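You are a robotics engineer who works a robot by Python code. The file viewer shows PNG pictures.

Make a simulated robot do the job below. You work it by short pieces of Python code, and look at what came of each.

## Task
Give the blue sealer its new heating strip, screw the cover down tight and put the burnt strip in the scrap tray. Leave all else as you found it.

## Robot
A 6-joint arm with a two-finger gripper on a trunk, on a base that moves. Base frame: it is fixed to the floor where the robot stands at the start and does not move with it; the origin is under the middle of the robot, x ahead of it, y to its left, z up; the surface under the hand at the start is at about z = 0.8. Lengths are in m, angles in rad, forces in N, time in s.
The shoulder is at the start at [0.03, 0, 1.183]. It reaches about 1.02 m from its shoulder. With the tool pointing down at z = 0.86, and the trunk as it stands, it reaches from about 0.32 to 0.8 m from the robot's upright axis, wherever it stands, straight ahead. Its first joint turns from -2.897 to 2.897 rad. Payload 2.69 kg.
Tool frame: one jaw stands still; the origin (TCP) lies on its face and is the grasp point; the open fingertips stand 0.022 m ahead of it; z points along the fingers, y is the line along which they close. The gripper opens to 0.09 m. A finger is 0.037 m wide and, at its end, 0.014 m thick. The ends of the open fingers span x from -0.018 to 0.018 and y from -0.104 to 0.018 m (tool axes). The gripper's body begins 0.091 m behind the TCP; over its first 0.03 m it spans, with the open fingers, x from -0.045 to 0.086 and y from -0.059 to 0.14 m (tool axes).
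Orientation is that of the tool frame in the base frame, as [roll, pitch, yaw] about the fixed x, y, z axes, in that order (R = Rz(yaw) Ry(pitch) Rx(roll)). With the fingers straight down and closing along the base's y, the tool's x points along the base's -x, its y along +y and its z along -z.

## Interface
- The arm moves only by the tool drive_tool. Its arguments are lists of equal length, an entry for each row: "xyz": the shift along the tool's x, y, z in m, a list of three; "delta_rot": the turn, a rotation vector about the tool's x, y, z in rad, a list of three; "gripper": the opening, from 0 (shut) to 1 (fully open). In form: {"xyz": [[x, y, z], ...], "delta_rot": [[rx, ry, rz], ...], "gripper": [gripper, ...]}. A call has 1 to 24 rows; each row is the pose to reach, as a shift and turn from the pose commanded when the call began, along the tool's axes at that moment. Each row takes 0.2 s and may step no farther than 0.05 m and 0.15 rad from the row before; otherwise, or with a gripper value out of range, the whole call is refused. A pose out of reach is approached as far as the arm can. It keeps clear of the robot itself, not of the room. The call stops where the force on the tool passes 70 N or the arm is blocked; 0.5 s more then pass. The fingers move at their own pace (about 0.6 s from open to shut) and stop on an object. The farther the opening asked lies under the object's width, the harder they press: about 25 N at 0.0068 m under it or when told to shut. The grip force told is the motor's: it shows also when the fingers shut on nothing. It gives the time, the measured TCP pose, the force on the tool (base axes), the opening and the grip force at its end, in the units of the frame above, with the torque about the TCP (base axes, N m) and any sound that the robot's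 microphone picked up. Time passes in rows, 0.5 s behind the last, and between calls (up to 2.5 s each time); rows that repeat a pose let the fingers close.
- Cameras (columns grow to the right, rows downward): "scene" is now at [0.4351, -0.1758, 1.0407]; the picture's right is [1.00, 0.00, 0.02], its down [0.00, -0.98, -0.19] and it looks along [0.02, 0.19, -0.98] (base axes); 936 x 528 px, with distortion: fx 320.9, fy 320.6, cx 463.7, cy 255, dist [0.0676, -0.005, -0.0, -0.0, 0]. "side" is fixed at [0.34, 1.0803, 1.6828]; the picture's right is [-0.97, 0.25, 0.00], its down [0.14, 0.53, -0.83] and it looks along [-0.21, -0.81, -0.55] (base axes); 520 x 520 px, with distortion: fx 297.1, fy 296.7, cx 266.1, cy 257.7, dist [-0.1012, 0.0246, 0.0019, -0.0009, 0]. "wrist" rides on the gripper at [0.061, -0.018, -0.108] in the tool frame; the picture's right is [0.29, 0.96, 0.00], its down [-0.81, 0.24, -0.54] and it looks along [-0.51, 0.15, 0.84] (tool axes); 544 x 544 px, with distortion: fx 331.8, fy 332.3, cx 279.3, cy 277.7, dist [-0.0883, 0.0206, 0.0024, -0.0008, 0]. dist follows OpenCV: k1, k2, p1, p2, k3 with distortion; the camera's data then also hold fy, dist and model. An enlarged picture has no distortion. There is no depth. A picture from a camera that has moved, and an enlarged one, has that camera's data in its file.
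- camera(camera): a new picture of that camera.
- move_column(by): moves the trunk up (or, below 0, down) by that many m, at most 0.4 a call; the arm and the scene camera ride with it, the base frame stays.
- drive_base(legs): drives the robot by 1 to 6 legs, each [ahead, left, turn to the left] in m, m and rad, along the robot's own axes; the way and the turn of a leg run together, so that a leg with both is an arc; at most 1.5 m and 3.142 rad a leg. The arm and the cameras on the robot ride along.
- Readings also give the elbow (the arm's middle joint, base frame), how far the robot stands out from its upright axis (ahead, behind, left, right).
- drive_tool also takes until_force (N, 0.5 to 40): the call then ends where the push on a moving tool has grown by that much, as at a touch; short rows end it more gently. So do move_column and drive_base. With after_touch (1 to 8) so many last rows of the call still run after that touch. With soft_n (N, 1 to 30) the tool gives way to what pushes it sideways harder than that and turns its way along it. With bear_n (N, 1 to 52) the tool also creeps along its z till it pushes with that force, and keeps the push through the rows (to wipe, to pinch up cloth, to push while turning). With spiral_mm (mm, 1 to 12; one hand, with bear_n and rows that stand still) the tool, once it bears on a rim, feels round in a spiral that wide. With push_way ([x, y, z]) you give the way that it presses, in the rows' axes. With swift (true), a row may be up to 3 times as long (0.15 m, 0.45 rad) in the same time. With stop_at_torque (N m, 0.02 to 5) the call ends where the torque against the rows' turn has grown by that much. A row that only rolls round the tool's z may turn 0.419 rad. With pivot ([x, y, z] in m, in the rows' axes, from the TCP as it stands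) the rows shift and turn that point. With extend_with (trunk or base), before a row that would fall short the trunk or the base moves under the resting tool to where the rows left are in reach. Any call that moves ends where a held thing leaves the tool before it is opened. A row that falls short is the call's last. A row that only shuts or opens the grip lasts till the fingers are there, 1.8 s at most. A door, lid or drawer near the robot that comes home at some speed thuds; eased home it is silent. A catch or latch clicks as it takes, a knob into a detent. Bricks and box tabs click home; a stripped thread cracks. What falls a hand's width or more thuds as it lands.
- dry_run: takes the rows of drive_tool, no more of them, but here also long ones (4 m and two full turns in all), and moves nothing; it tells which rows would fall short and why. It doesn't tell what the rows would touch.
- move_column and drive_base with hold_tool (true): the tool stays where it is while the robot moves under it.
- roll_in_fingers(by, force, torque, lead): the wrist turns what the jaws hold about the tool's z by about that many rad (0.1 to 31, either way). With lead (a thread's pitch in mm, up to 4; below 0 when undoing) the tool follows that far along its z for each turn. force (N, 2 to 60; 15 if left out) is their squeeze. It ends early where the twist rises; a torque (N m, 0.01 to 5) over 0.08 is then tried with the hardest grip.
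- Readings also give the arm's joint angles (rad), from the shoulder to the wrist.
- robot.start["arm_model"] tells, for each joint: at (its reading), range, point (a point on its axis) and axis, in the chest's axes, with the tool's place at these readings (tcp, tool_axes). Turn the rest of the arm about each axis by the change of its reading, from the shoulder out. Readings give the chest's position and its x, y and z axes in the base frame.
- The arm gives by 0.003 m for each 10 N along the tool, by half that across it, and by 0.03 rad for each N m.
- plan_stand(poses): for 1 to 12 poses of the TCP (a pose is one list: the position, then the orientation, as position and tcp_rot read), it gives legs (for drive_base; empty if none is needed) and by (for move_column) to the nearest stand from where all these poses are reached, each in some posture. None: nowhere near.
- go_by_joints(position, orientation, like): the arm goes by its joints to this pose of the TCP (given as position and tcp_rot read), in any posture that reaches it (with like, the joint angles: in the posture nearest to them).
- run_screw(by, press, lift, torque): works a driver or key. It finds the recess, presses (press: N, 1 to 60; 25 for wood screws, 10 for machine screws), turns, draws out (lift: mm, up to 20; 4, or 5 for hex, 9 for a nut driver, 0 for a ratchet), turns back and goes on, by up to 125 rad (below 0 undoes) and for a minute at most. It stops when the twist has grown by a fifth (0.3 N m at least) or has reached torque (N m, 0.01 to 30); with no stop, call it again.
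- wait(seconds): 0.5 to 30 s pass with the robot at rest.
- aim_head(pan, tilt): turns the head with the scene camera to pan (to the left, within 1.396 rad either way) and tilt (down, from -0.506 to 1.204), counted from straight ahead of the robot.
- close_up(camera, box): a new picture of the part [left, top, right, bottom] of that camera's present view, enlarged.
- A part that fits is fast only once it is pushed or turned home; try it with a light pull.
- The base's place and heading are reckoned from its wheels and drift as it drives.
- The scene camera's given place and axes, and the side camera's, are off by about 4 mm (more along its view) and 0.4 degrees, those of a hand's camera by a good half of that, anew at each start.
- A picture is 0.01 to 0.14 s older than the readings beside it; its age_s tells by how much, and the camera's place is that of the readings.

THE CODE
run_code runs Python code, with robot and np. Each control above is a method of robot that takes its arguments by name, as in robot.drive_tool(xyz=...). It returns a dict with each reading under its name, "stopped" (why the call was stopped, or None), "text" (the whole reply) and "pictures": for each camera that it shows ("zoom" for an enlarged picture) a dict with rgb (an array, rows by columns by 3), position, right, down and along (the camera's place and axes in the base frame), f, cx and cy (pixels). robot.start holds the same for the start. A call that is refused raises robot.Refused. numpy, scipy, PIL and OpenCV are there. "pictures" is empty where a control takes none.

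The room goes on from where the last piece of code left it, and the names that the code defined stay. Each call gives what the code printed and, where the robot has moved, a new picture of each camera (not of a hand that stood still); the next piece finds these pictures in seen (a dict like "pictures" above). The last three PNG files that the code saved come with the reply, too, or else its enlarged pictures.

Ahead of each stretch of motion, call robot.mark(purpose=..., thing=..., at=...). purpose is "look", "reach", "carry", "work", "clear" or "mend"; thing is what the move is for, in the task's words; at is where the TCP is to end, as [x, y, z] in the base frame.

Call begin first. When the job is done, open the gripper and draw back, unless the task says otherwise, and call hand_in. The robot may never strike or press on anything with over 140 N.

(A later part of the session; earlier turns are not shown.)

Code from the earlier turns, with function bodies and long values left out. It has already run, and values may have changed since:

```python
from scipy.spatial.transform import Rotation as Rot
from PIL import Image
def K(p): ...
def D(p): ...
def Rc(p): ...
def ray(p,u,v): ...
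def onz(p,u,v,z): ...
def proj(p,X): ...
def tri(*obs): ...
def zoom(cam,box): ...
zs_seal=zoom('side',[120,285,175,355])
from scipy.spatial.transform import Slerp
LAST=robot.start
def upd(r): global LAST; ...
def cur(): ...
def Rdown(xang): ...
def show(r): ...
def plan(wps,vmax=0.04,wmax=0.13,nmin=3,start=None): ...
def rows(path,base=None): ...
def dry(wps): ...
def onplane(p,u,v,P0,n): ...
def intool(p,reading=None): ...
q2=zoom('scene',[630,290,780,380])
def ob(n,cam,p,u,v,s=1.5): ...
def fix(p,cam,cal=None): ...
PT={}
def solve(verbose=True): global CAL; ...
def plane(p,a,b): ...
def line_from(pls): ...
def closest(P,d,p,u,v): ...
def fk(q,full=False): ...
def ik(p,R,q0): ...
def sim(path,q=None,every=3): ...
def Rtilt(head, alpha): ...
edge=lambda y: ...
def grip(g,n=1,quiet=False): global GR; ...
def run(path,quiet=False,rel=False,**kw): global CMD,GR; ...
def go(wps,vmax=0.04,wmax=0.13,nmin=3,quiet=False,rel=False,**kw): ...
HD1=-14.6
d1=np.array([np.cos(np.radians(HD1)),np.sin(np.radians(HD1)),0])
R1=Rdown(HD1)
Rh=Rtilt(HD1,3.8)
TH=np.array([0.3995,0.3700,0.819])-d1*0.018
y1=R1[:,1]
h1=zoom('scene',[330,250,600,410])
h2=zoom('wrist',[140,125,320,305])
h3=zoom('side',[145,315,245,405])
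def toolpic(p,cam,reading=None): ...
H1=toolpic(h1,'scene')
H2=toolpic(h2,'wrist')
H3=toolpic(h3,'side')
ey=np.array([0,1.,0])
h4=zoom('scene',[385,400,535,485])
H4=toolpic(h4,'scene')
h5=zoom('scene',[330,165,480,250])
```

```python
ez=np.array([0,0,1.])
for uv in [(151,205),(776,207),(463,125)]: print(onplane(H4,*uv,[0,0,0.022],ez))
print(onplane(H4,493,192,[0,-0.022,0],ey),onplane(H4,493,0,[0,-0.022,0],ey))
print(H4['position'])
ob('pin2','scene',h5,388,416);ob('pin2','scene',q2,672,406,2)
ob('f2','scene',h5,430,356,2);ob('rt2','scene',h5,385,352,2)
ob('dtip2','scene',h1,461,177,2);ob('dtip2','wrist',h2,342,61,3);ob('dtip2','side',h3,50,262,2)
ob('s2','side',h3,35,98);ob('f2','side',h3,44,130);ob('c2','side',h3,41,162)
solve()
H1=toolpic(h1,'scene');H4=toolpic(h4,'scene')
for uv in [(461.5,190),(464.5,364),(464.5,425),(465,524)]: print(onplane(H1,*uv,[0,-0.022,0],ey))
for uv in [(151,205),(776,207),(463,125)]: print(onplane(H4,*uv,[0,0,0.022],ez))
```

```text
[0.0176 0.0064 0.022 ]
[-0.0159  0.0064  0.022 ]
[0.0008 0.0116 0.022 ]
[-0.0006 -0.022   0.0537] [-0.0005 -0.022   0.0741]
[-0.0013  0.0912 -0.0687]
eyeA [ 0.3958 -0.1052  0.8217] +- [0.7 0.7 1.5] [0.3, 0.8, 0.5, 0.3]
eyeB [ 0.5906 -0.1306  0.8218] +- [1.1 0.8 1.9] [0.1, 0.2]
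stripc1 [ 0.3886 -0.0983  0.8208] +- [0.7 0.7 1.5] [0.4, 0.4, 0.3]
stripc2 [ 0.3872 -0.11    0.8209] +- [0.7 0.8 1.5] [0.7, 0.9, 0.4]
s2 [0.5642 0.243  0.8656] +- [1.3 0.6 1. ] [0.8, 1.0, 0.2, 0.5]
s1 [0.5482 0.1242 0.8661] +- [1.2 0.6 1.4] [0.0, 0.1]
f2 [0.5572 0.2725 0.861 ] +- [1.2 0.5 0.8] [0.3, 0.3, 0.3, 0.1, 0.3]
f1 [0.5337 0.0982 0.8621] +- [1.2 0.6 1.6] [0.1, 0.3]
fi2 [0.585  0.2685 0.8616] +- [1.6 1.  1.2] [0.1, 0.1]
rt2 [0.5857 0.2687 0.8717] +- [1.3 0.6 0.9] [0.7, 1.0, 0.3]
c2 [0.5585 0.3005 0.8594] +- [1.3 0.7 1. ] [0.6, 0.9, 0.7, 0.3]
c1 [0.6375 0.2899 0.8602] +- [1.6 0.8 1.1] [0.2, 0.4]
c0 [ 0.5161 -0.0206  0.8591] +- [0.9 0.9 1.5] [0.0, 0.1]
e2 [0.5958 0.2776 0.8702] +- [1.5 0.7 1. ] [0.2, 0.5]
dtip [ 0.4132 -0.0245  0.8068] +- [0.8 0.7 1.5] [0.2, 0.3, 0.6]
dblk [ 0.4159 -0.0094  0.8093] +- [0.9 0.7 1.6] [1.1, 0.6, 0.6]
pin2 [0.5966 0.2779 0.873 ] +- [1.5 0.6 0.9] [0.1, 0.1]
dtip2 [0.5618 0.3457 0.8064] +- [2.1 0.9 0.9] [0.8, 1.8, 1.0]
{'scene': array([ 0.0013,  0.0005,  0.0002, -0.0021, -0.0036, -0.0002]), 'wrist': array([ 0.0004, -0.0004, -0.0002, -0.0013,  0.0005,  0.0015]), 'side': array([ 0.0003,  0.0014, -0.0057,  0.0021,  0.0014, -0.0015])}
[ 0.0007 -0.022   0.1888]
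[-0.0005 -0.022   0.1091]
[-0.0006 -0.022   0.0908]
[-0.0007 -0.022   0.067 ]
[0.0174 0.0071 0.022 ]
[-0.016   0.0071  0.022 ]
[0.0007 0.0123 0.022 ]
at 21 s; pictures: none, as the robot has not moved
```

```python
p0,R0=cur()
Rn=R0@Rot.from_euler('y',0.010).as_matrix();print(np.degrees(np.arcsin(Rn[2,2])))
tgt=p0+R0@[-0.0017,-0.005,0.017]
robot.mark(purpose='reach',thing='screwdriver',at=tgt.tolist())
r=go([(p0+R0@[-0.0012,-0.002,0.013],Rn,0.5),(tgt,Rn,0.46)],vmax=0.006,rel=True)
r=grip(0.0)
PARK=cur()
k1=zoom('side',[145,315,245,405]);k2=zoom('scene',[330,250,600,410])
```

```text
-3.6521085336117047
{'clock': 22.0, 'position': [0.3779, 0.3751, 0.8167], 'tcp_rot': [-3.089, -1.516, -0.315], 'ft_force': [-0.1, 0.6, 0.2], 'torque': [-0.05, 0.0, 0.0], 'gripper_width': 0.0428, 'grip_force': 0.0, 'joint angles': [-1.306, 1.415, 0.0, 1.717, -1.576, 1.515, -0.002], 'stopped': None}
  > joints allow a turn about the tool's z of: [2.967, -2.967]
{'clock': 22.9, 'position': [0.3784, 0.3748, 0.817], 'tcp_rot': [-3.105, -1.515, -0.298], 'ft_force': [1.3, -0.9, 1.6], 'torque': [0.04, -0.07, -0.04], 'gripper_width': 0.0322, 'grip_force': 25.5, 'joint angles': [-1.304, 1.415, 0.0, 1.717, -1.574, 1.515, -0.003], 'stopped': None}
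  > mean force: [0.43, -0.2, 1.19]
  > joints allow a turn about the tool's z of: [2.967, -2.967]
at 23 s; pictures: scene, wrist, side, 060_zoom.png, 061_zoom.png
```

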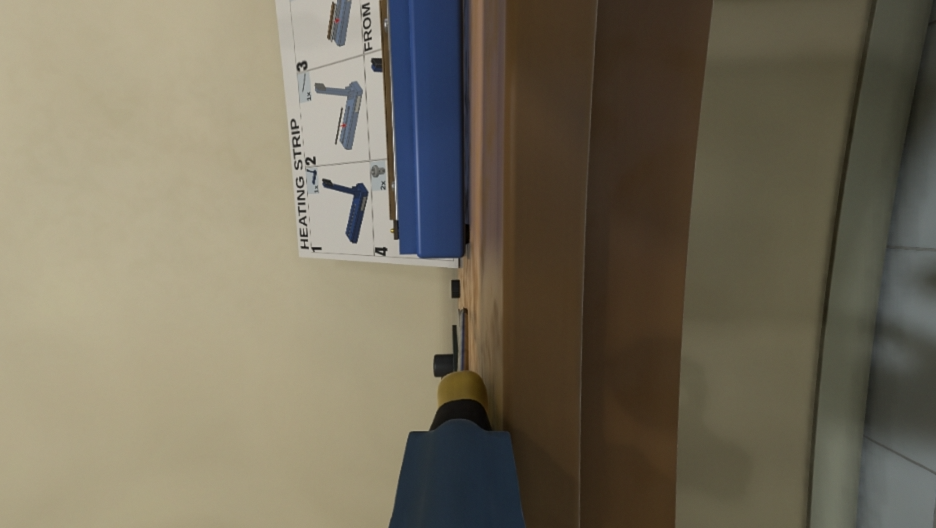

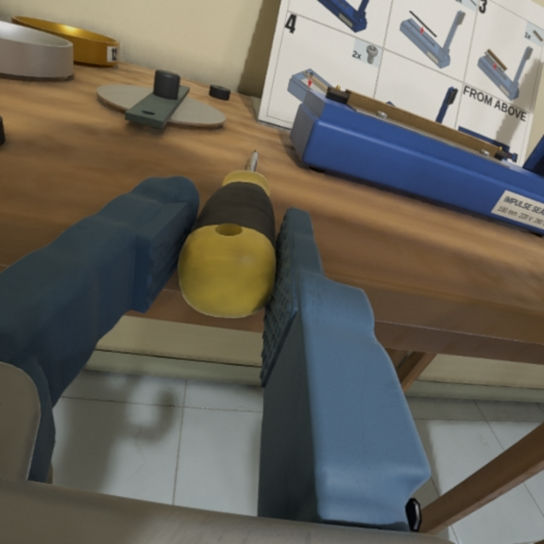

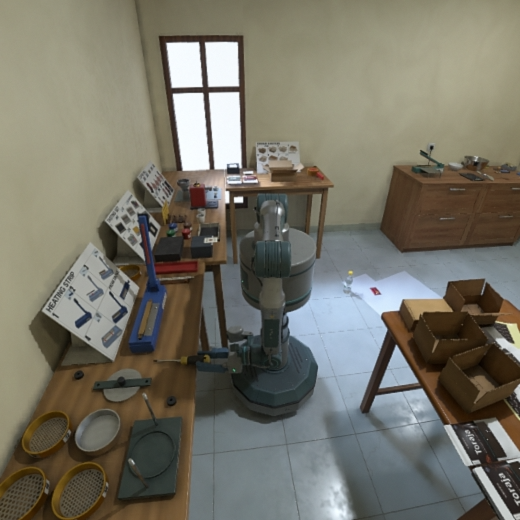

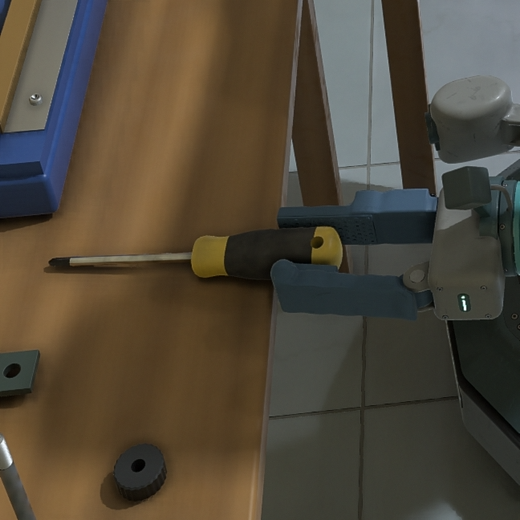

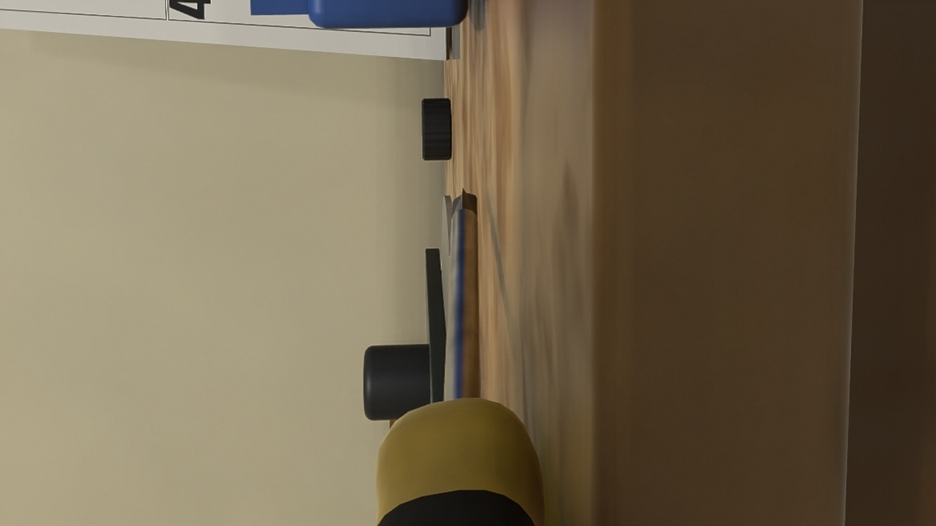

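```python
TIP=np.array([0,-0.017,0.185])
def attip(t,R,g=None): return (np.array(t,float)-R@TIP,R,g)
p0,R0=cur();Rv=Rdown(-157)
sl=Slerp([0,1],Rot.from_matrix([R0,Rv]));t0=p0+R0@TIP;S2=PT['s2'].copy();S1=PT['s1'].copy()
w=[attip(t0+[-0.003,0,.04],R0),attip(t0+[-0.02,-0.02,.10],sl(.2).as_matrix()),attip([0.54,0.285,0.915],sl(.5).as_matrix()),attip([0.555,0.255,0.91],sl(.8).as_matrix()),attip(S2+[0,0,.03],Rv),attip(S2+[0,0,.009],Rv)]
pa=plan(w);q=sim(pa,every=4)
print(np.array([p+R@TIP for p,R,g in pa])[::3])
if abs(q[4])<0.2:
    robot.mark(purpose='carry',thing='screwdriver to the first cover screw',at=w[-1][0].tolist())
    r=go(w)
    m1=zoom('scene',[390,265,540,350]);m2=zoom('wrist',[210,100,300,190]);m3=zoom('side',[125,300,175,350])
```

```text
0 [0.376 0.375 0.838] [-1.31  1.36  0.    1.77 -1.57  1.51 -0.  ] wrist [0.147 0.436 0.852] elbow [0.14 0.4  1.23]
4 [0.38  0.409 0.933] [-1.29  1.12  0.    1.68 -1.26  1.47 -0.05] wrist [0.18  0.529 0.98 ] elbow [0.13 0.37 1.32]
8 [0.409 0.41  0.988] [-1.18  0.98  0.    1.54 -0.98  1.43 -0.  ] wrist [0.262 0.566 1.091] elbow [0.17 0.34 1.37]
12 [0.458 0.401 1.031] [-1.01  0.88  0.    1.41 -0.72  1.38  0.05] wrist [0.371 0.553 1.193] elbow [0.21 0.29 1.41]
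16 [0.512 0.351 1.072] [-0.79  0.73  0.    1.42 -0.45  1.25  0.09] wrist [0.477 0.456 1.282] elbow [0.24 0.22 1.46]
20 [0.552 0.274 1.08 ] [-0.52  0.61  0.    1.55 -0.14  1.03  0.06] wrist [0.547 0.305 1.316] elbow [0.26 0.14 1.49]
23 [0.558 0.259 1.06 ] [-0.45  0.61  0.    1.61  0.01  0.92  0.04] wrist [0.558 0.259 1.298] elbow [0.27 0.12 1.49]
max joint step 0.095
[[0.5593 0.3435 0.828 ]
 [0.5496 0.3309 0.8912]
 [0.5367 0.3105 0.9133]
 [0.5381 0.29   0.917 ]
 [0.5407 0.2827 0.9146]
 [0.5491 0.2653 0.9159]
 [0.5567 0.2514 0.9063]
 [0.5649 0.2375 0.8963]]
{'clock': 28.2, 'position': [0.5603, 0.2561, 1.057], 'tcp_rot': [3.14, -0.003, -2.74], 'ft_force': [-0.8, 0.3, -0.7], 'torque': [0.05, -0.01, 0.0], 'gripper_width': 0.0322, 'grip_force': 24.9, 'joint angles': [-0.45, 0.606, 0.0, 1.618, 0.003, 0.918, 0.047], 'stopped': None}
  > joints allow a turn about the tool's z of: [2.967, -2.967]
at 28 s; pictures: scene, wrist, side, 064_zoom.png, 065_zoom.png, 066_zoom.png
```

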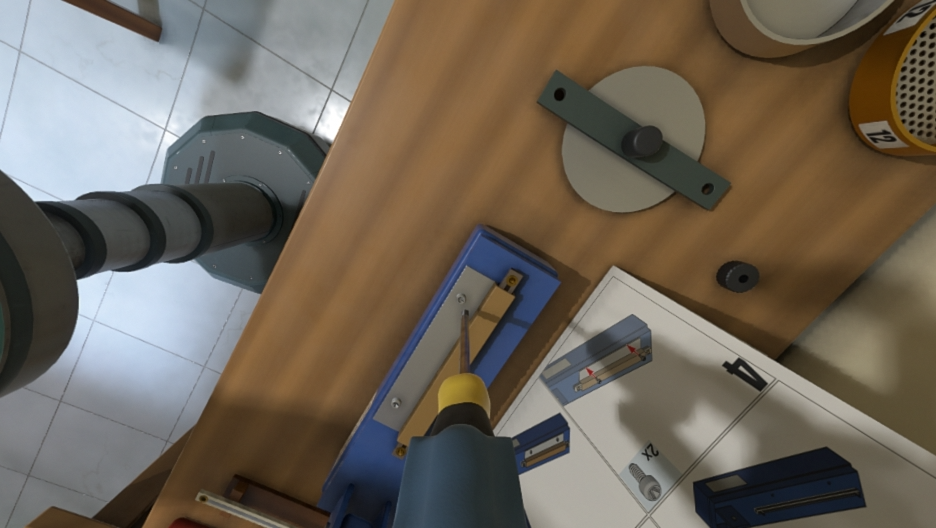

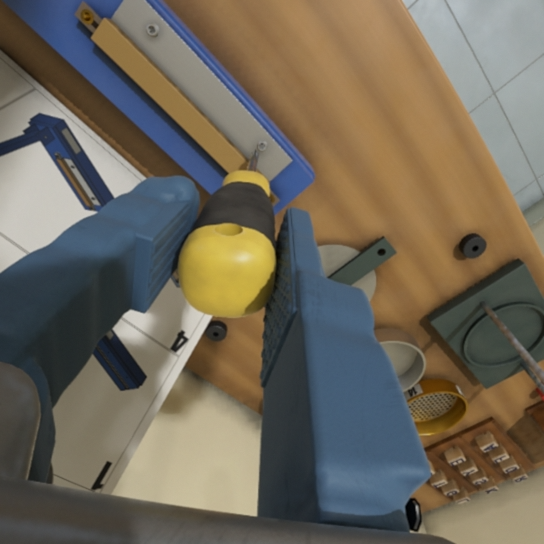

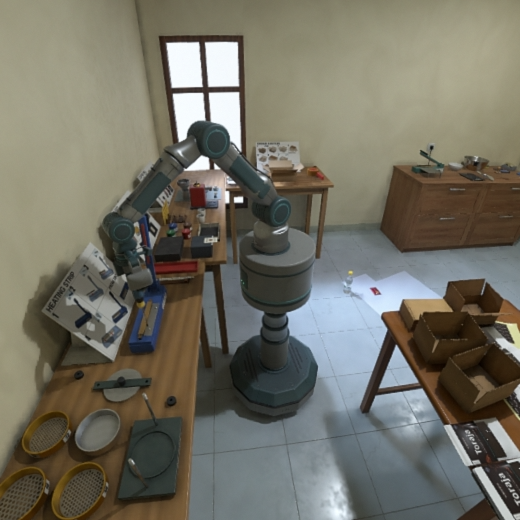

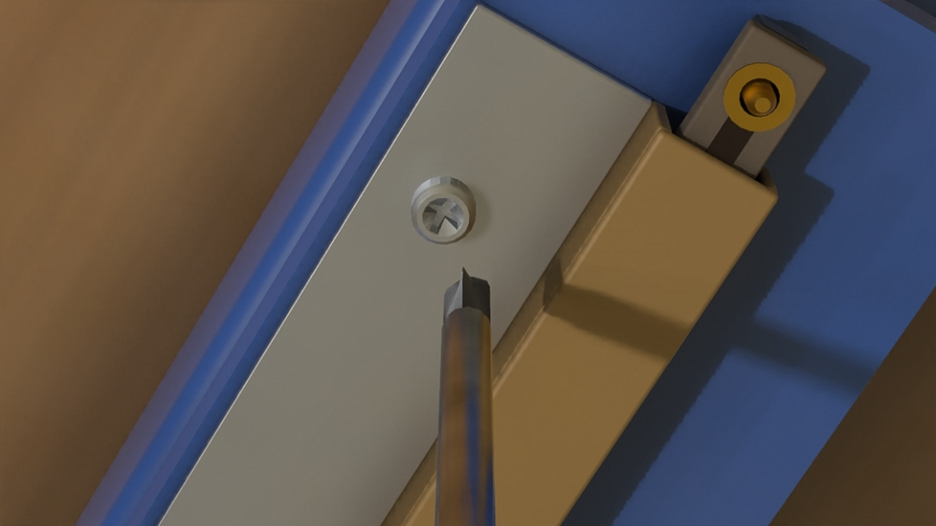

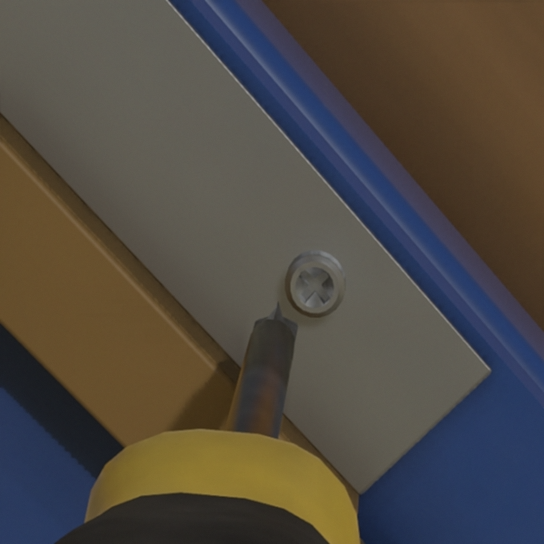

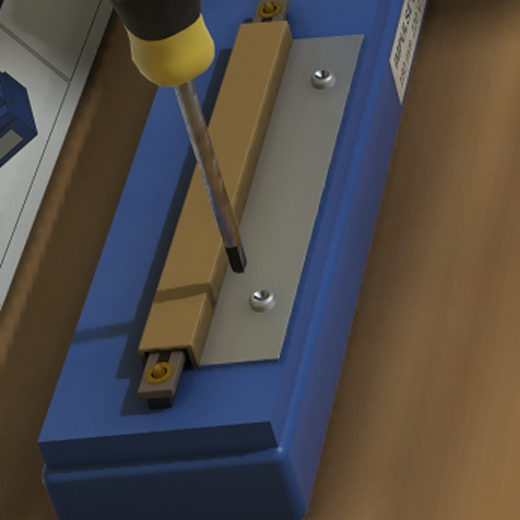

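```python
P5=dict(seen)
m4=zoom('scene',[330,385,480,470]);m5=zoom('wrist',[70,0,180,110])
def rel_tip(ms,mw,md,screw,line_s,line_w,line_d):
    A,B,C=toolpic(ms,'scene'),toolpic(mw,'wrist'),toolpic(md,'side')
    X,e=tri((A,*screw[0]),(B,*screw[1]),(C,*screw[2]))
    for q,uv in zip((A,B,C),screw):
        o,d=ray(q,*uv);q['position']=q['position']+(np.eye(3)-np.outer(d,d))@(X-o)
    pl=[plane(A,*line_s),plane(B,*line_w),plane(C,*line_d)]
    N,b,d=line_from(pl);d=d*np.sign(d[2]);P=np.linalg.lstsq(np.vstack([N,d]),np.r_[b,d@X],rcond=None)[0]
    s,_=closest(P,d,C,*line_d[0]);T=P+s*d
    print('screw(tool)',X,e,'tip(tool)',T,'dir',d,'res',N@P-b,N@d,'screw-tip',X-T,'axis at z=0',P-d*P[2]/d[2])
    return X,T,d
X,T,d=rel_tip(m1,m2,m3,[(442,216.5),(314,287),(262,296)],[(467,310),(465,524)],[(273.5,323),(256.5,432)],[(240,271),(183,86)])
p0,R0=cur();print(p0+R0@X)
```

```text
screw(tool) [ 0.0024 -0.0151  0.1926] [0.0007, 0.001, 0.0012] tip(tool) [-0.0014 -0.0196  0.1805] dir [-0.0035 -0.0254  0.9997] res [-0.0002  0.      0.0002] [-0.0003  0.      0.0003] screw-tip [0.0038 0.0045 0.0121] axis at z=0 [-0.0008 -0.0151  0.    ]
[0.5634 0.2413 0.8644]
at 28 s; pictures: 068_zoom.png, 069_zoom.png
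```

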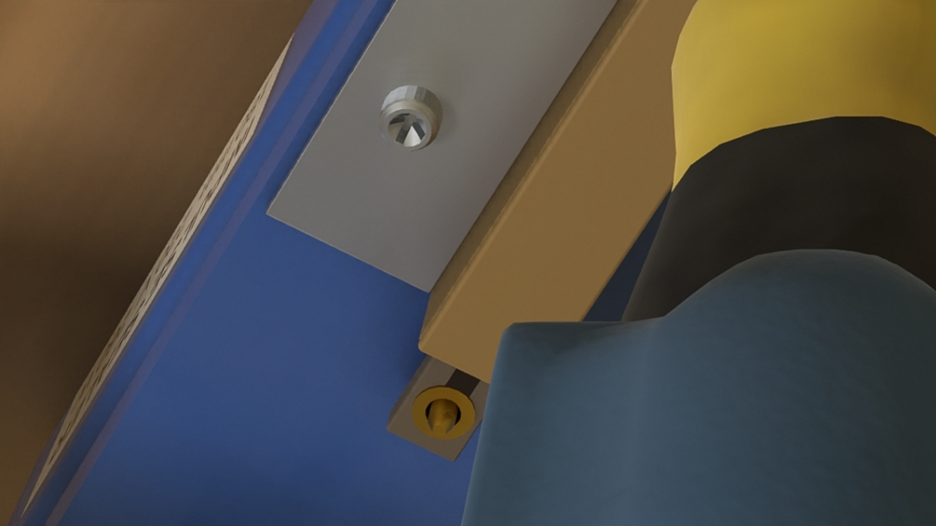

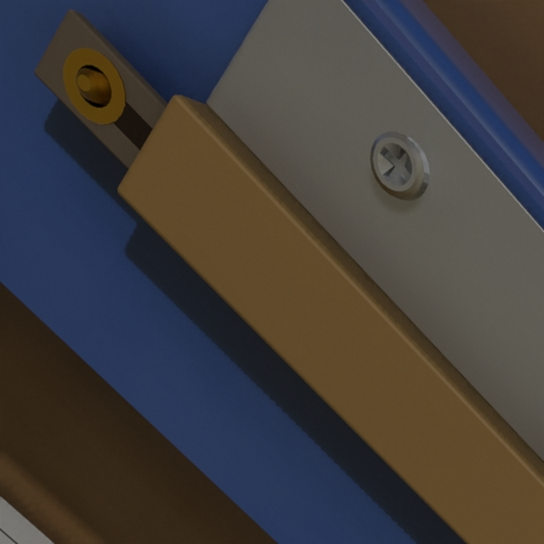

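```python
ob('s2','scene',m1,442,216.5);ob('s2','wrist',m2,314,287);ob('s1','scene',m4,408,130);ob('s1','wrist',m5,394,165);ob('s1','side',m3,323,75)
ob('f2','scene',m1,479,4);ob('f2','wrist',m2,490,370);ob('f1','scene',m4,267,214)
ob('e2','scene',m1,759.5,97);ob('e2','side',m3,159.5,373);ob('pin2','scene',m1,763,105)
ob('e1','scene',m4,443.5,412);ob('e1','wrist',m5,94,86);ob('e1','side',zs_seal,287,112)
ob('rt1','scene',m4,419,347,2);ob('rt1','wrist',m5,177,95,2);ob('rt1','side',m3,287,20,2)
ob('ro1','wrist',m5,118,190,2);ob('ro1','side',m3,240,24,2);ob('ro2','scene',m1,779,196,2);ob('ro2','side',m3,139,351,2);ob('ro2','scene',q2,544,448,2)
ob('rt2','scene',m1,664,128,2);ob('fi2','scene',m1,652,100);ob('fi2','wrist',m2,359,495);ob('fi1','scene',m4,430,292);ob('fi1','wrist',m5,206,103)
solve()
TIP=T.copy()
tgt=p0+R0@(X-T-[0,0,0.005])
robot.mark(purpose='reach',thing='first cover screw',at=tgt.tolist())
r=go([(tgt,R0)],vmax=0.005,rel=True)
m1=zoom('scene',[390,265,540,350]);m2=zoom('wrist',[210,100,300,190]);m3=zoom('side',[125,300,175,350])
```

```text
eyeA [ 0.3951 -0.1045  0.8226] +- [0.5 0.5 1.1] [0.2, 0.7, 0.5, 0.4]
eyeB [ 0.5901 -0.1295  0.822 ] +- [1.  0.4 1.6] [0.2, 0.8]
stripc1 [ 0.3879 -0.0977  0.8217] +- [0.5 0.5 1.1] [0.3, 0.3, 0.3]
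stripc2 [ 0.3866 -0.1094  0.8218] +- [0.5 0.5 1.1] [0.9, 1.3, 0.4]
s2 [0.5621 0.2422 0.866 ] +- [0.4 0.2 0.7] [1.6, 1.4, 0.4, 0.7, 0.2, 0.7]
s1 [0.5467 0.1244 0.8672] +- [0.4 0.3 0.8] [0.5, 0.3, 0.7, 0.6, 0.7]
f2 [0.555  0.2713 0.8615] +- [0.5 0.2 0.6] [0.3, 0.8, 0.2, 0.6, 0.5, 0.4, 1.2]
f1 [0.5325 0.0986 0.8633] +- [0.4 0.3 0.9] [0.4, 0.2, 0.6]
fi2 [0.5828 0.2678 0.8617] +- [0.5 0.2 0.7] [1.0, 0.3, 0.9, 0.7]
rt2 [0.5836 0.2677 0.872 ] +- [0.5 0.2 0.6] [0.8, 1.1, 0.2, 0.5]
c2 [0.5565 0.2995 0.8598] +- [0.6 0.5 0.7] [0.6, 0.8, 0.7, 0.3]
c1 [0.6353 0.289  0.8601] +- [0.9 0.5 0.8] [0.2, 0.5]
c0 [ 0.5151 -0.0199  0.8602] +- [0.7 0.7 1.2] [0.1, 0.2]
e2 [0.5939 0.2765 0.8704] +- [0.5 0.2 0.7] [0.8, 0.4, 0.3, 0.7]
dtip [ 0.4123 -0.0239  0.8082] +- [0.6 0.5 1.2] [0.5, 0.7, 0.5]
dblk [ 0.4149 -0.0089  0.8108] +- [0.7 0.6 1.2] [1.6, 0.9, 0.4]
pin2 [0.594  0.2765 0.8733] +- [0.5 0.2 0.6] [0.6, 0.3, 0.6]
dtip2 [0.5601 0.3443 0.8069] +- [1.7 0.6 0.7] [0.9, 2.0, 1.2]
e1 [0.5683 0.0842 0.8724] +- [0.5 1.  1.5] [0.1, 0.0, 0.3]
rt1 [0.5605 0.0958 0.8746] +- [0.5 1.  1.6] [0.3, 0.2, 0.3]
ro1 [0.5785 0.0934 0.8748] +- [0.7 1.2 2.2] [0.3, 0.5]
ro2 [0.6018 0.2653 0.8722] +- [0.5 0.3 0.7] [0.0, 0.1, 0.0]
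fi1 [0.5602 0.0954 0.8637] +- [0.5 1.  1.6] [0.1, 0.1]
{'scene': array([-0.    ,  0.0007, -0.0001,  0.003 , -0.0011, -0.0014]), 'wrist': array([-0.0009, -0.0004,  0.0003, -0.0017,  0.0082,  0.0012]), 'side': array([ 0.0009,  0.0009, -0.0011,  0.0028,  0.0004, -0.0043])}
{'clock': 29.2, 'position': [0.5555, 0.2595, 1.0497], 'tcp_rot': [3.14, -0.002, -2.739], 'ft_force': [0.1, -0.8, -0.4], 'torque': [0.03, 0.01, -0.01], 'gripper_width': 0.0322, 'grip_force': 24.8, 'joint angles': [-0.459, 0.609, 0.0, 1.634, 0.002, 0.899, 0.054], 'stopped': None}
  > joints allow a turn about the tool's z of: [2.967, -2.967]
at 29 s; pictures: scene, wrist, side, 071_zoom.png, 072_zoom.png, 073_zoom.png
```

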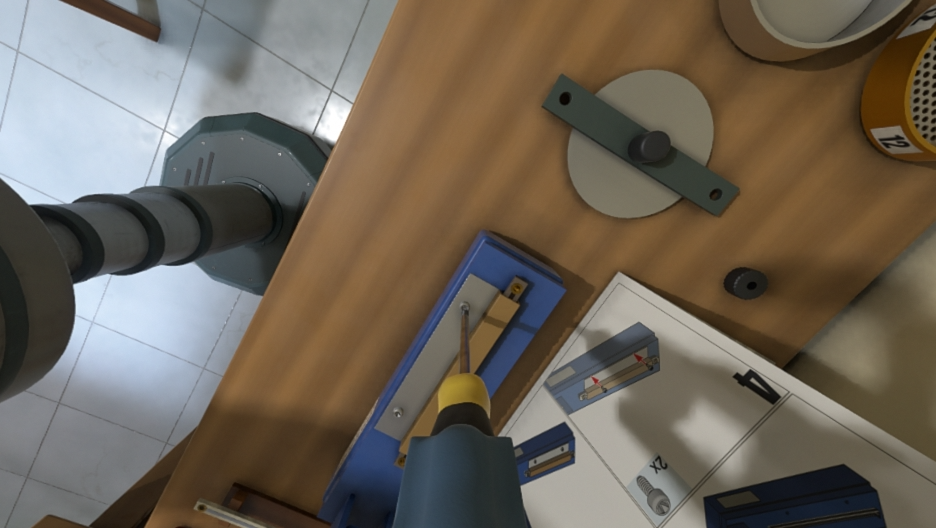

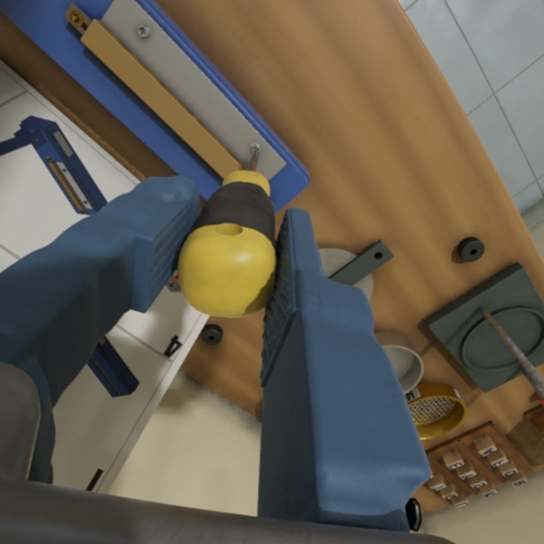

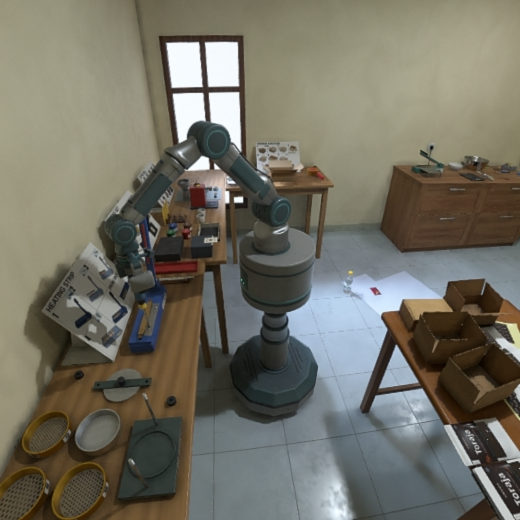

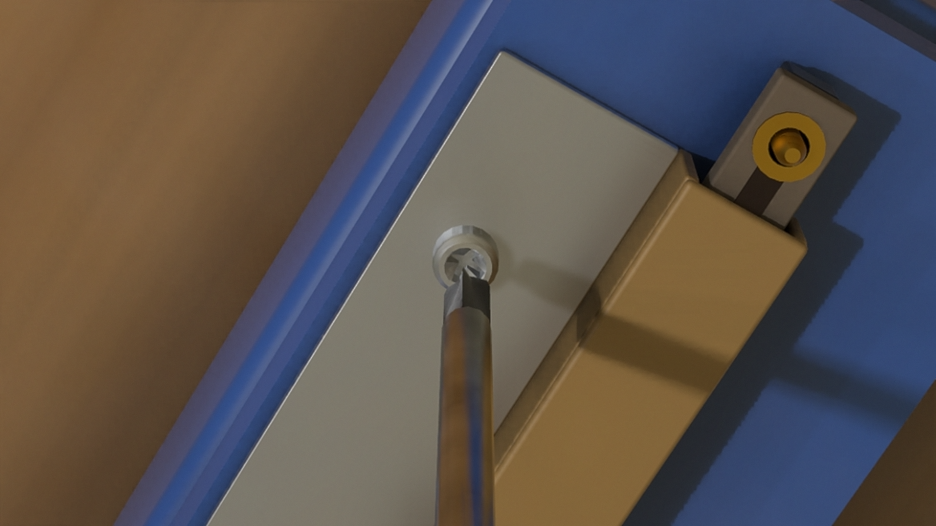

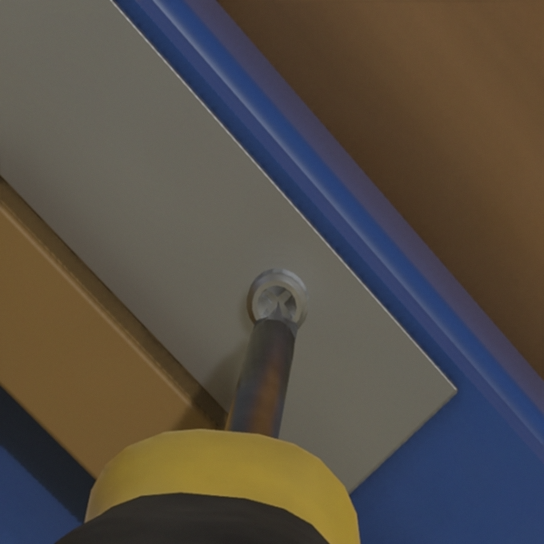

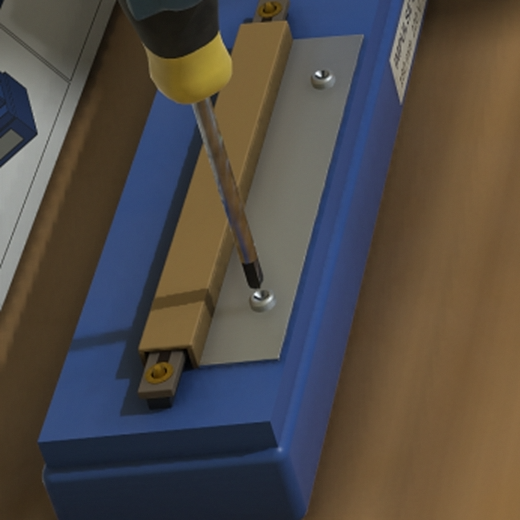

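```python
OVER2=cur()
robot.mark(purpose='work',thing='undo the first cover screw',at=LAST['position'])
r=upd(robot.run_screw(by=-33,press=10,lift=4));CMD=None;show(r)
m1=zoom('scene',[390,265,540,350]);m2=zoom('wrist',[210,100,300,190]);m3=zoom('side',[125,300,175,350])
```

```text
{'clock': 92.4, 'position': [0.5614, 0.2421, 1.0507], 'tcp_rot': [3.042, -0.005, -0.558], 'ft_force': [0.5, -0.3, -1.4], 'torque': [-0.01, -0.03, 0.01], 'gripper_width': 0.0322, 'grip_force': 24.3, 'joint angles': [-0.449, 0.646, 0.0, 1.566, -0.066, 1.007, -2.098], 'stopped': None}
  > turned: -9.896
at 92 s; pictures: scene, wrist, side, 076_zoom.png, 077_zoom.png, 078_zoom.png
```

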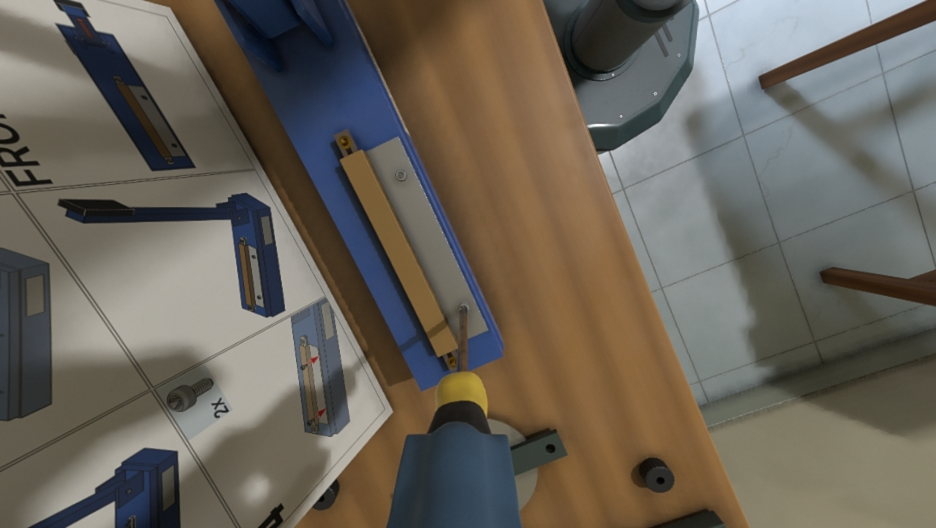

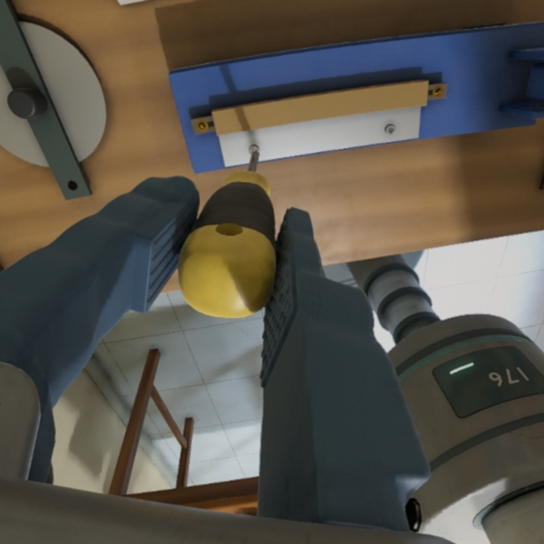

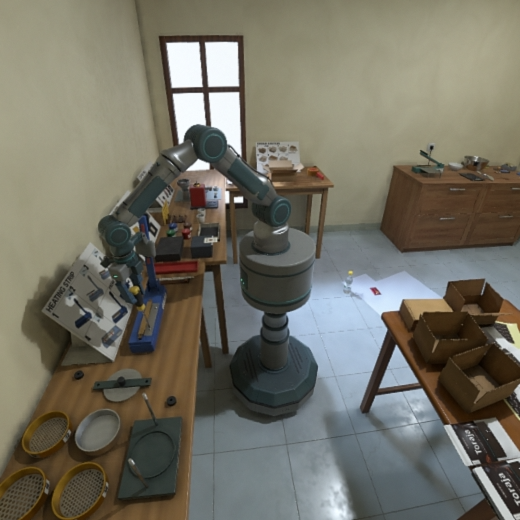

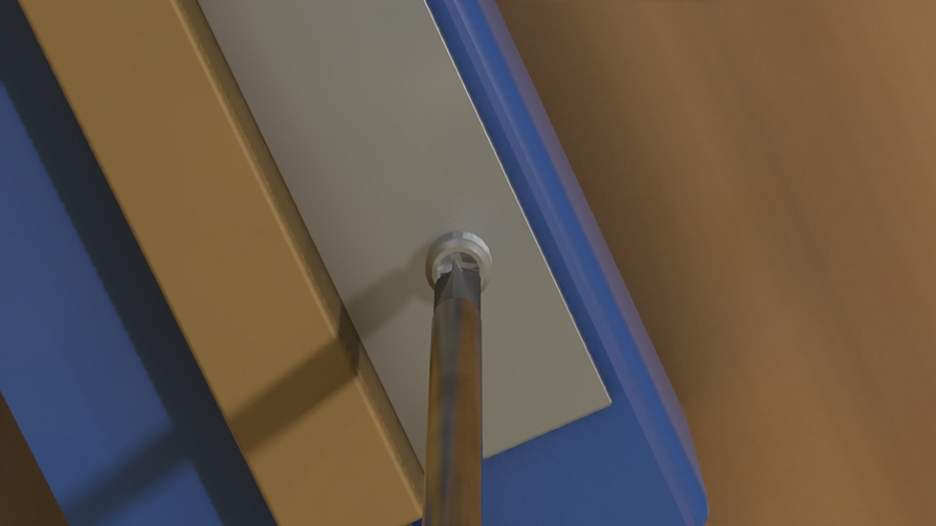

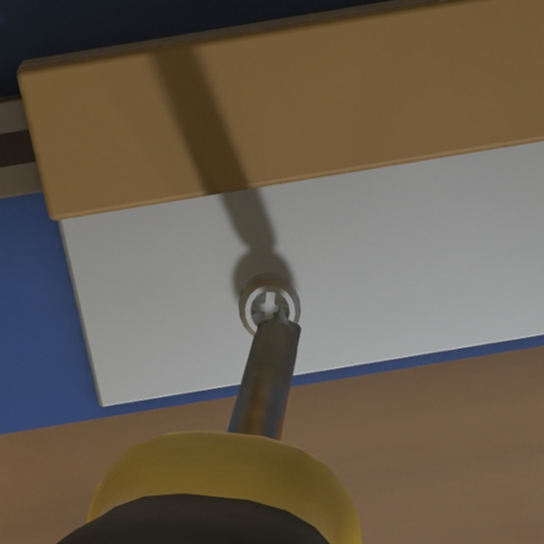

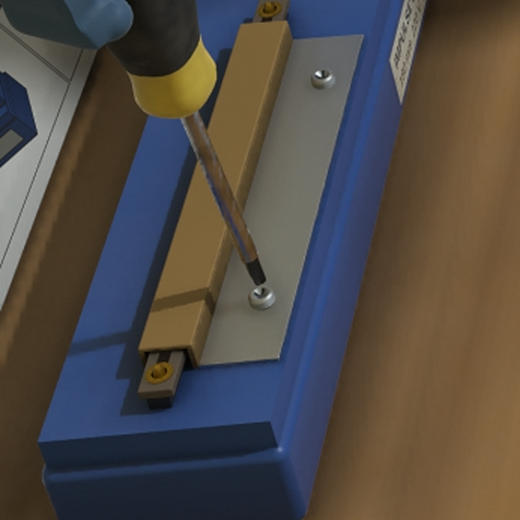

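```python
X,T,d=rel_tip(m1,m2,m3,[(459,270),(269.5,308.5),(261.5,293.5)],[(457,300),(452.5,524)],[(279,326),(254.5,434)],[(262,282),(190,119)])
p0,R0=cur();print(p0+R0@X,p0+R0@T)
def big(p,box,s=6,name='a.png'):
    im=Image.fromarray(p['rgb']).crop(box);return im.resize((im.width*s,im.height*s),Image.BICUBIC)
def tile(ims,name):
    W=sum(i.width for i in ims);H=max(i.height for i in ims);o=Image.new('RGB',(W,H));x=0
    for i in ims:o.paste(i,(x,0));x+=i.width
    o.save(name)
tile([big(m1,(410,220,510,320),4),big(m2,(220,260,320,360),4),big(m3,(237,265,287,315),8)],'a.png')
```

```text
screw(tool) [ 0.0007 -0.0204  0.1829] [0.001, 0.0023, 0.0019] tip(tool) [ 0.0008 -0.0183  0.1788] dir [-0.0079 -0.0039  1.    ] res [-0.0001 -0.0001 -0.0002] [-0.0016 -0.002  -0.0025] screw-tip [-0.0001 -0.002   0.0041] axis at z=0 [ 0.0022 -0.0177  0.    ]
[0.5639 0.243  0.8667] [0.5631 0.2416 0.871 ]
at 92 s; pictures: a.png
```

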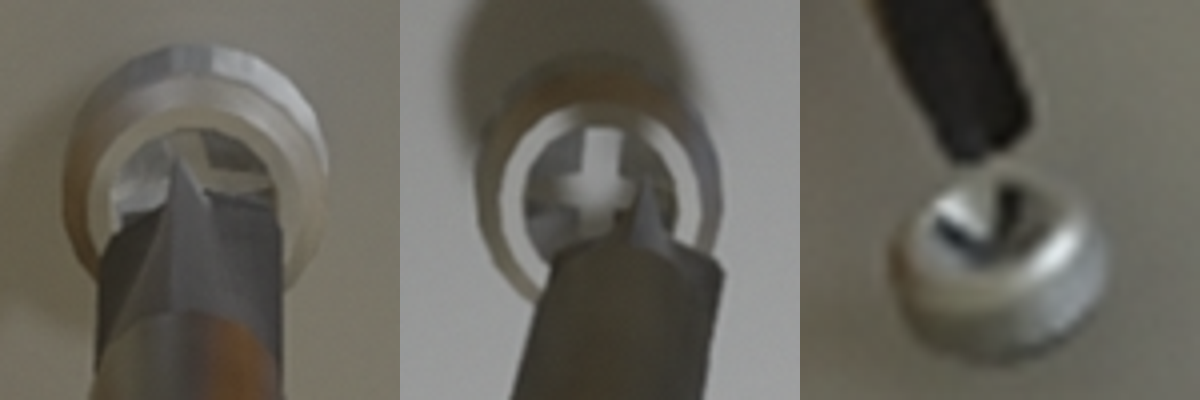

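```python
TIP=np.array([0.0005,-0.0187,0.1795])
def tipnow():
    p,R=cur();return p+R@TIP
def heading(R): return np.degrees(np.arctan2(R[1,0]+R[0,1],R[0,0]-R[1,1]))
def tiprun(path,quiet=False,rel=False,**kw):
    """path: list of (tip position, R)"""
    global CMD
    if CMD is None: CMD=cur()
    p0,R0=cur() if rel else CMD;t0=p0+R0@TIP
    rv=[Rot.from_matrix(R0.T@R).as_rotvec() for t,R in path];prev=np.zeros(3)
    for i,v in enumerate(rv):
        n=np.linalg.norm(v)
        if n>1e-6:
            v2=v*(1-2*np.pi/n)
            if np.linalg.norm(v2-prev)<np.linalg.norm(v-prev): rv[i]=v2
        prev=rv[i]
    xyz=[(R0.T@(np.array(t)-t0)) for t,R in path]
    r=upd(robot.drive_tool(xyz=[x.tolist() for x in xyz],delta_rot=[v.tolist() for v in rv],gripper=[0.0]*len(path),pivot=TIP.tolist(),**kw))
    Rn=CMD[1]@Rot.from_rotvec(rv[-1]).as_matrix();CMD=(CMD[0]+CMD[1]@(TIP+xyz[-1])-Rn@TIP,Rn)
    if not quiet or r['stopped']: show(r);print('tip',tipnow(),'heading',round(heading(cur()[1]),1))
    return r
def ease(n):
    v=np.minimum(1,np.minimum((np.arange(n)+1)/2.0,(n-np.arange(n))/2.0));return np.cumsum(v)/v.sum()
h0=heading(cur()[1]);print(h0,tipnow())
SC=np.array([0.564,0.2423,0.872])
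robot.mark(purpose='work',thing='undo the first cover screw',at=(SC-Rdown(h0-270)@TIP).tolist())
sl=Slerp([0,1],Rot.from_matrix([cur()[1],Rdown(h0-8)]))
pa=[((tipnow()+SC)/2+[0,0,.001],sl(.5).as_matrix()),(SC+[0,0,.001],Rdown(h0-8))]
pb=[(SC+[0,0,.001],Rdown(h0-8-262*s)) for s in ease(13)]
try: r=tiprun(pa+pb)
except robot.Refused as e:
    print(e);r=tiprun(pa);r=tiprun(pb)
def look3():
    global m1,m2,m3
    m1=zoom('scene',[390,265,540,350]);m2=zoom('wrist',[210,100,300,190]);m3=zoom('side',[125,300,175,350])
    u,v=proj(fix(m3,'side'),tipnow())[0].round().astype(int);print('side crop origin',u-25,v-20)
    tile([big(m1,(410,220,510,320),4),big(m2,(225,255,325,355),4),big(m3,(u-25,v-20,u+25,v+30),8)],'a.png')
look3()
```

```text
-31.985322397824888 [0.563  0.242  0.8702]
row 3 steps farther than a row can; nothing moved
{'clock': 93.4, 'position': [0.5534, 0.2306, 1.0517], 'tcp_rot': [3.14, -0.001, -0.695], 'ft_force': [-0.2, 0.6, -0.9], 'torque': [-0.05, -0.01, 0.0], 'gripper_width': 0.0322, 'grip_force': 24.4, 'joint angles': [-0.415, 0.578, 0.0, 1.686, -0.003, 0.878, -2.026], 'stopped': None}
  > joints allow a turn about the tool's z of: [5.061, -0.873]
tip [0.5657 0.2443 0.8722] heading -39.8
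Traceback (most recent call last):
  File "code29", line 33, in <module>
    print(e);r=tiprun(pa);r=tiprun(pb)
                            ~~~~~~^^^^
  File "code29", line 19, in tiprun
    r=upd(robot.drive_tool(xyz=[x.tolist() for x in xyz],delta_rot=[v.tolist() for v in rv],gripper=[0.0]*len(path),pivot=TIP.tolist(),**kw))
          ~~~~~~~~~~~~~~~~^^^^^^^^^^^^^^^^^^^^^^^^^^^^^^^^^^^^^^^^^^^^^^^^^^^^^^^^^^^^^^^^^^^^^^^^^^^^^^^^^^^^^^^^^^^^^^^^^^^^^^^^^^^^^^^^^^
Refused: row 1 steps farther than a row can; nothing moved
at 93 s; pictures: scene, wrist, side
```

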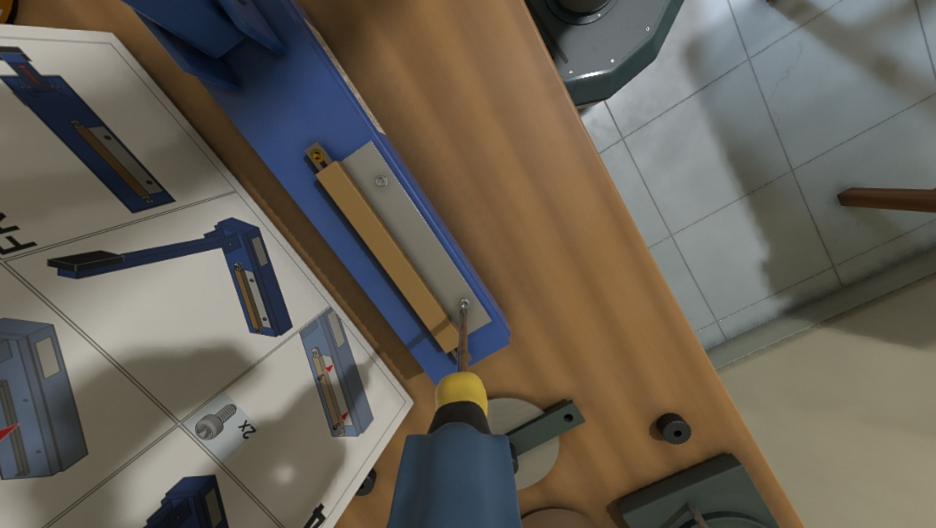

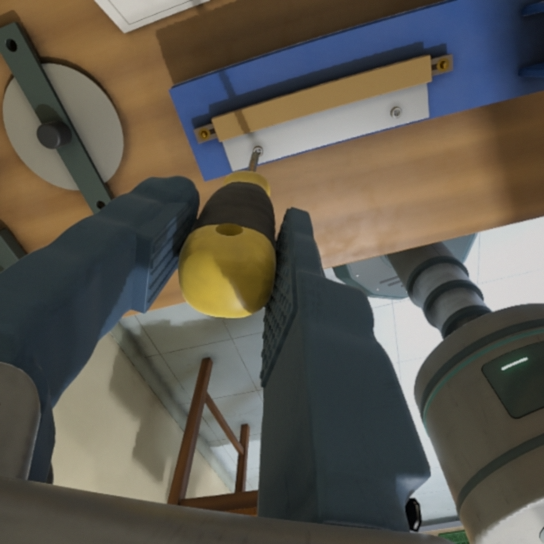

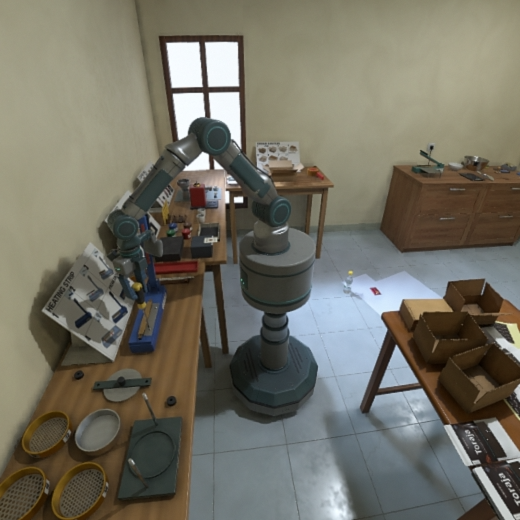

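```python
def ease(n,k=3.0):
    v=np.minimum(1,np.minimum((np.arange(n)+1)/k,(n-np.arange(n))/k));return np.cumsum(v)/v.sum()
def look3():
    global m1,m2,m3
    m1=zoom('scene',[390,265,540,350]);m2=zoom('wrist',[210,100,300,190]);m3=zoom('side',[125,296,175,346])
    u,v=proj(fix(m3,'side'),tipnow())[0].round().astype(int);print('side crop origin',u-25,v-20)
    tile([big(m1,(410,220,510,320),4),big(m2,(225,255,325,355),4),big(m3,(u-25,v-20,u+25,v+30),8)],'a.png')
t0=CMD[0]+CMD[1]@TIP;t1=t0+[-0.0015,-0.0018,0]
pb=[(t0+(t1-t0)*s,Rdown(h0-8-262*s)) for s in ease(15)]
r=tiprun(pb,swift=True)
look3()
```

```text
{'clock': 96.9, 'position': [0.579, 0.2312, 1.0529], 'tcp_rot': [3.14, 0.002, 1.018], 'ft_force': [0.0, 0.9, -1.1], 'torque': [-0.02, -0.05, 0.01], 'gripper_width': 0.0322, 'grip_force': 24.9, 'joint angles': [-0.398, 0.625, 0.0, 1.597, 0.0, 0.915, 2.522], 'stopped': None}
  > joints allow a turn about the tool's z of: [0.349, -5.411]
tip [0.5634 0.241  0.8734] heading 58.3
side crop origin 229 301
at 97 s; pictures: scene, wrist, side, a.png
```

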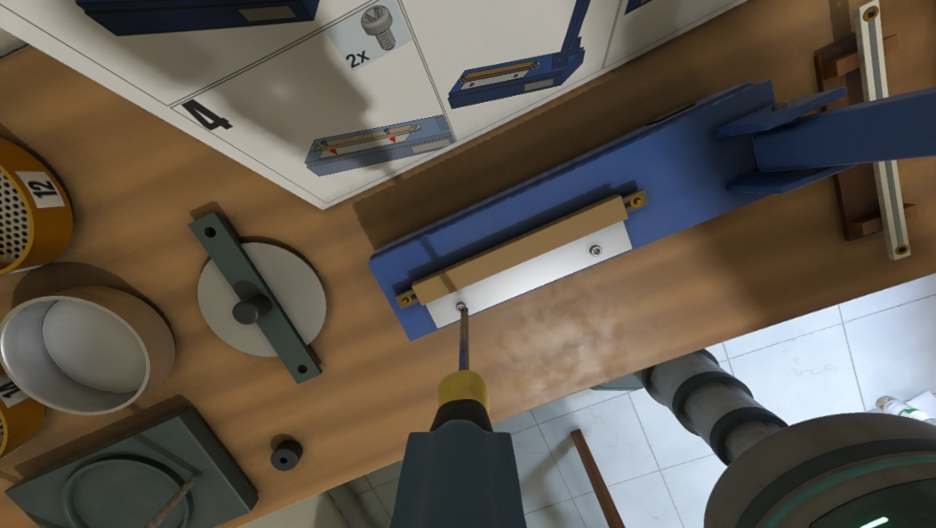

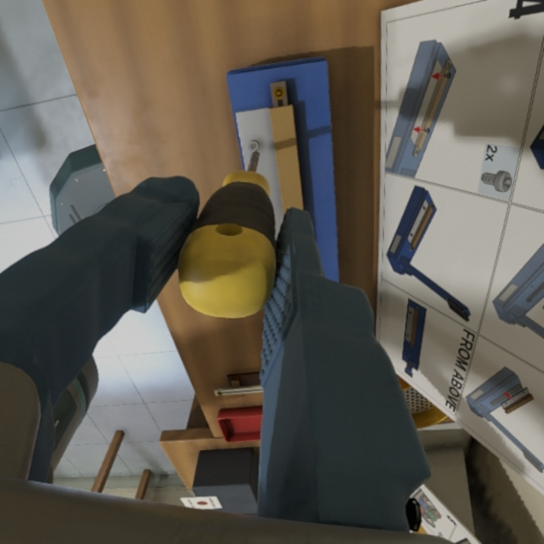

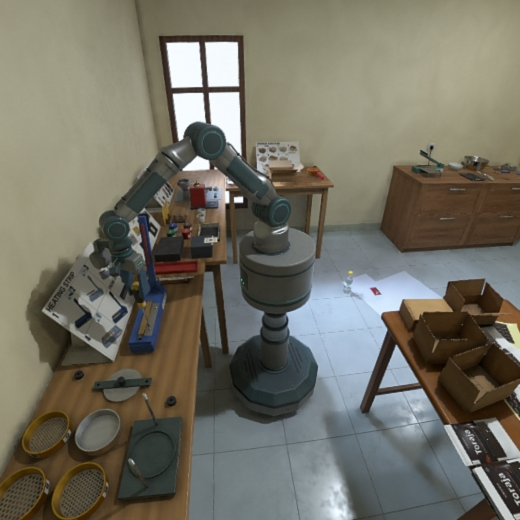

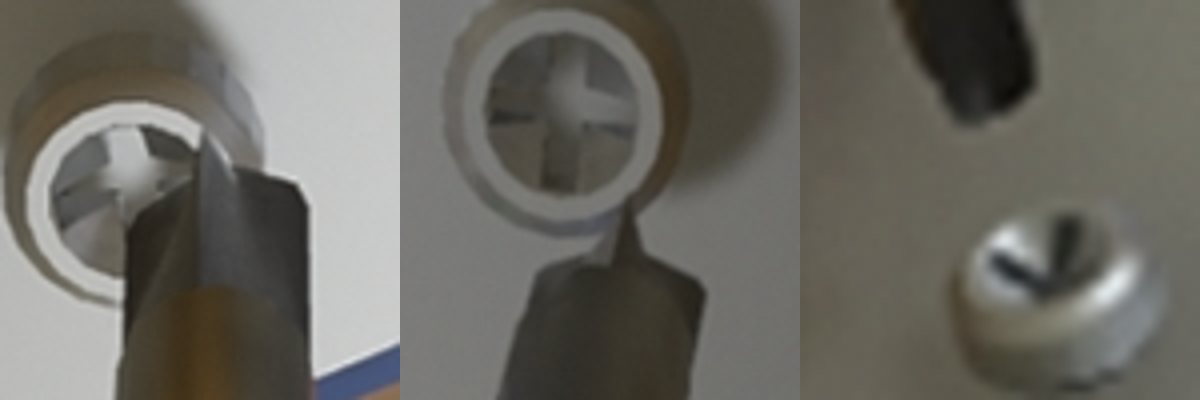

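```python
def delta(items,at=None):
    """items: (pic,cam,du,dv): pixel difference target - reference; gives the base-frame offset"""
    at=tipnow() if at is None else np.array(at);A=[];b=[]
    for p,cam,du,dv in items:
        q=fix(p,cam);J=(proj(q,at+np.eye(3)*1e-3)-proj(q,at-np.eye(3)*1e-3)).T/2e-3;A.append(J);b+=[du,dv]
    A=np.vstack(A);x=np.linalg.lstsq(A,b,rcond=None)[0];print('delta',x,'res px',(A@x-b).round(1));return x
dl=delta([(m1,'scene',-20,8.7),(m2,'wrist',-15,-32.4),(m3,'side',9.4,17.8)])
print('screw in tip coords',tipnow()+dl,'cmd tip',CMD[0]+CMD[1]@TIP)
```

```text
delta [-0.0015  0.004  -0.0052] res px [ 0.7 -0.9 -1.7 -0.8 -2.7 -0.9]
screw in tip coords [0.5619 0.245  0.8682] cmd tip [0.5625 0.2405 0.873 ]
at 97 s; pictures: none, as the robot has not moved
```

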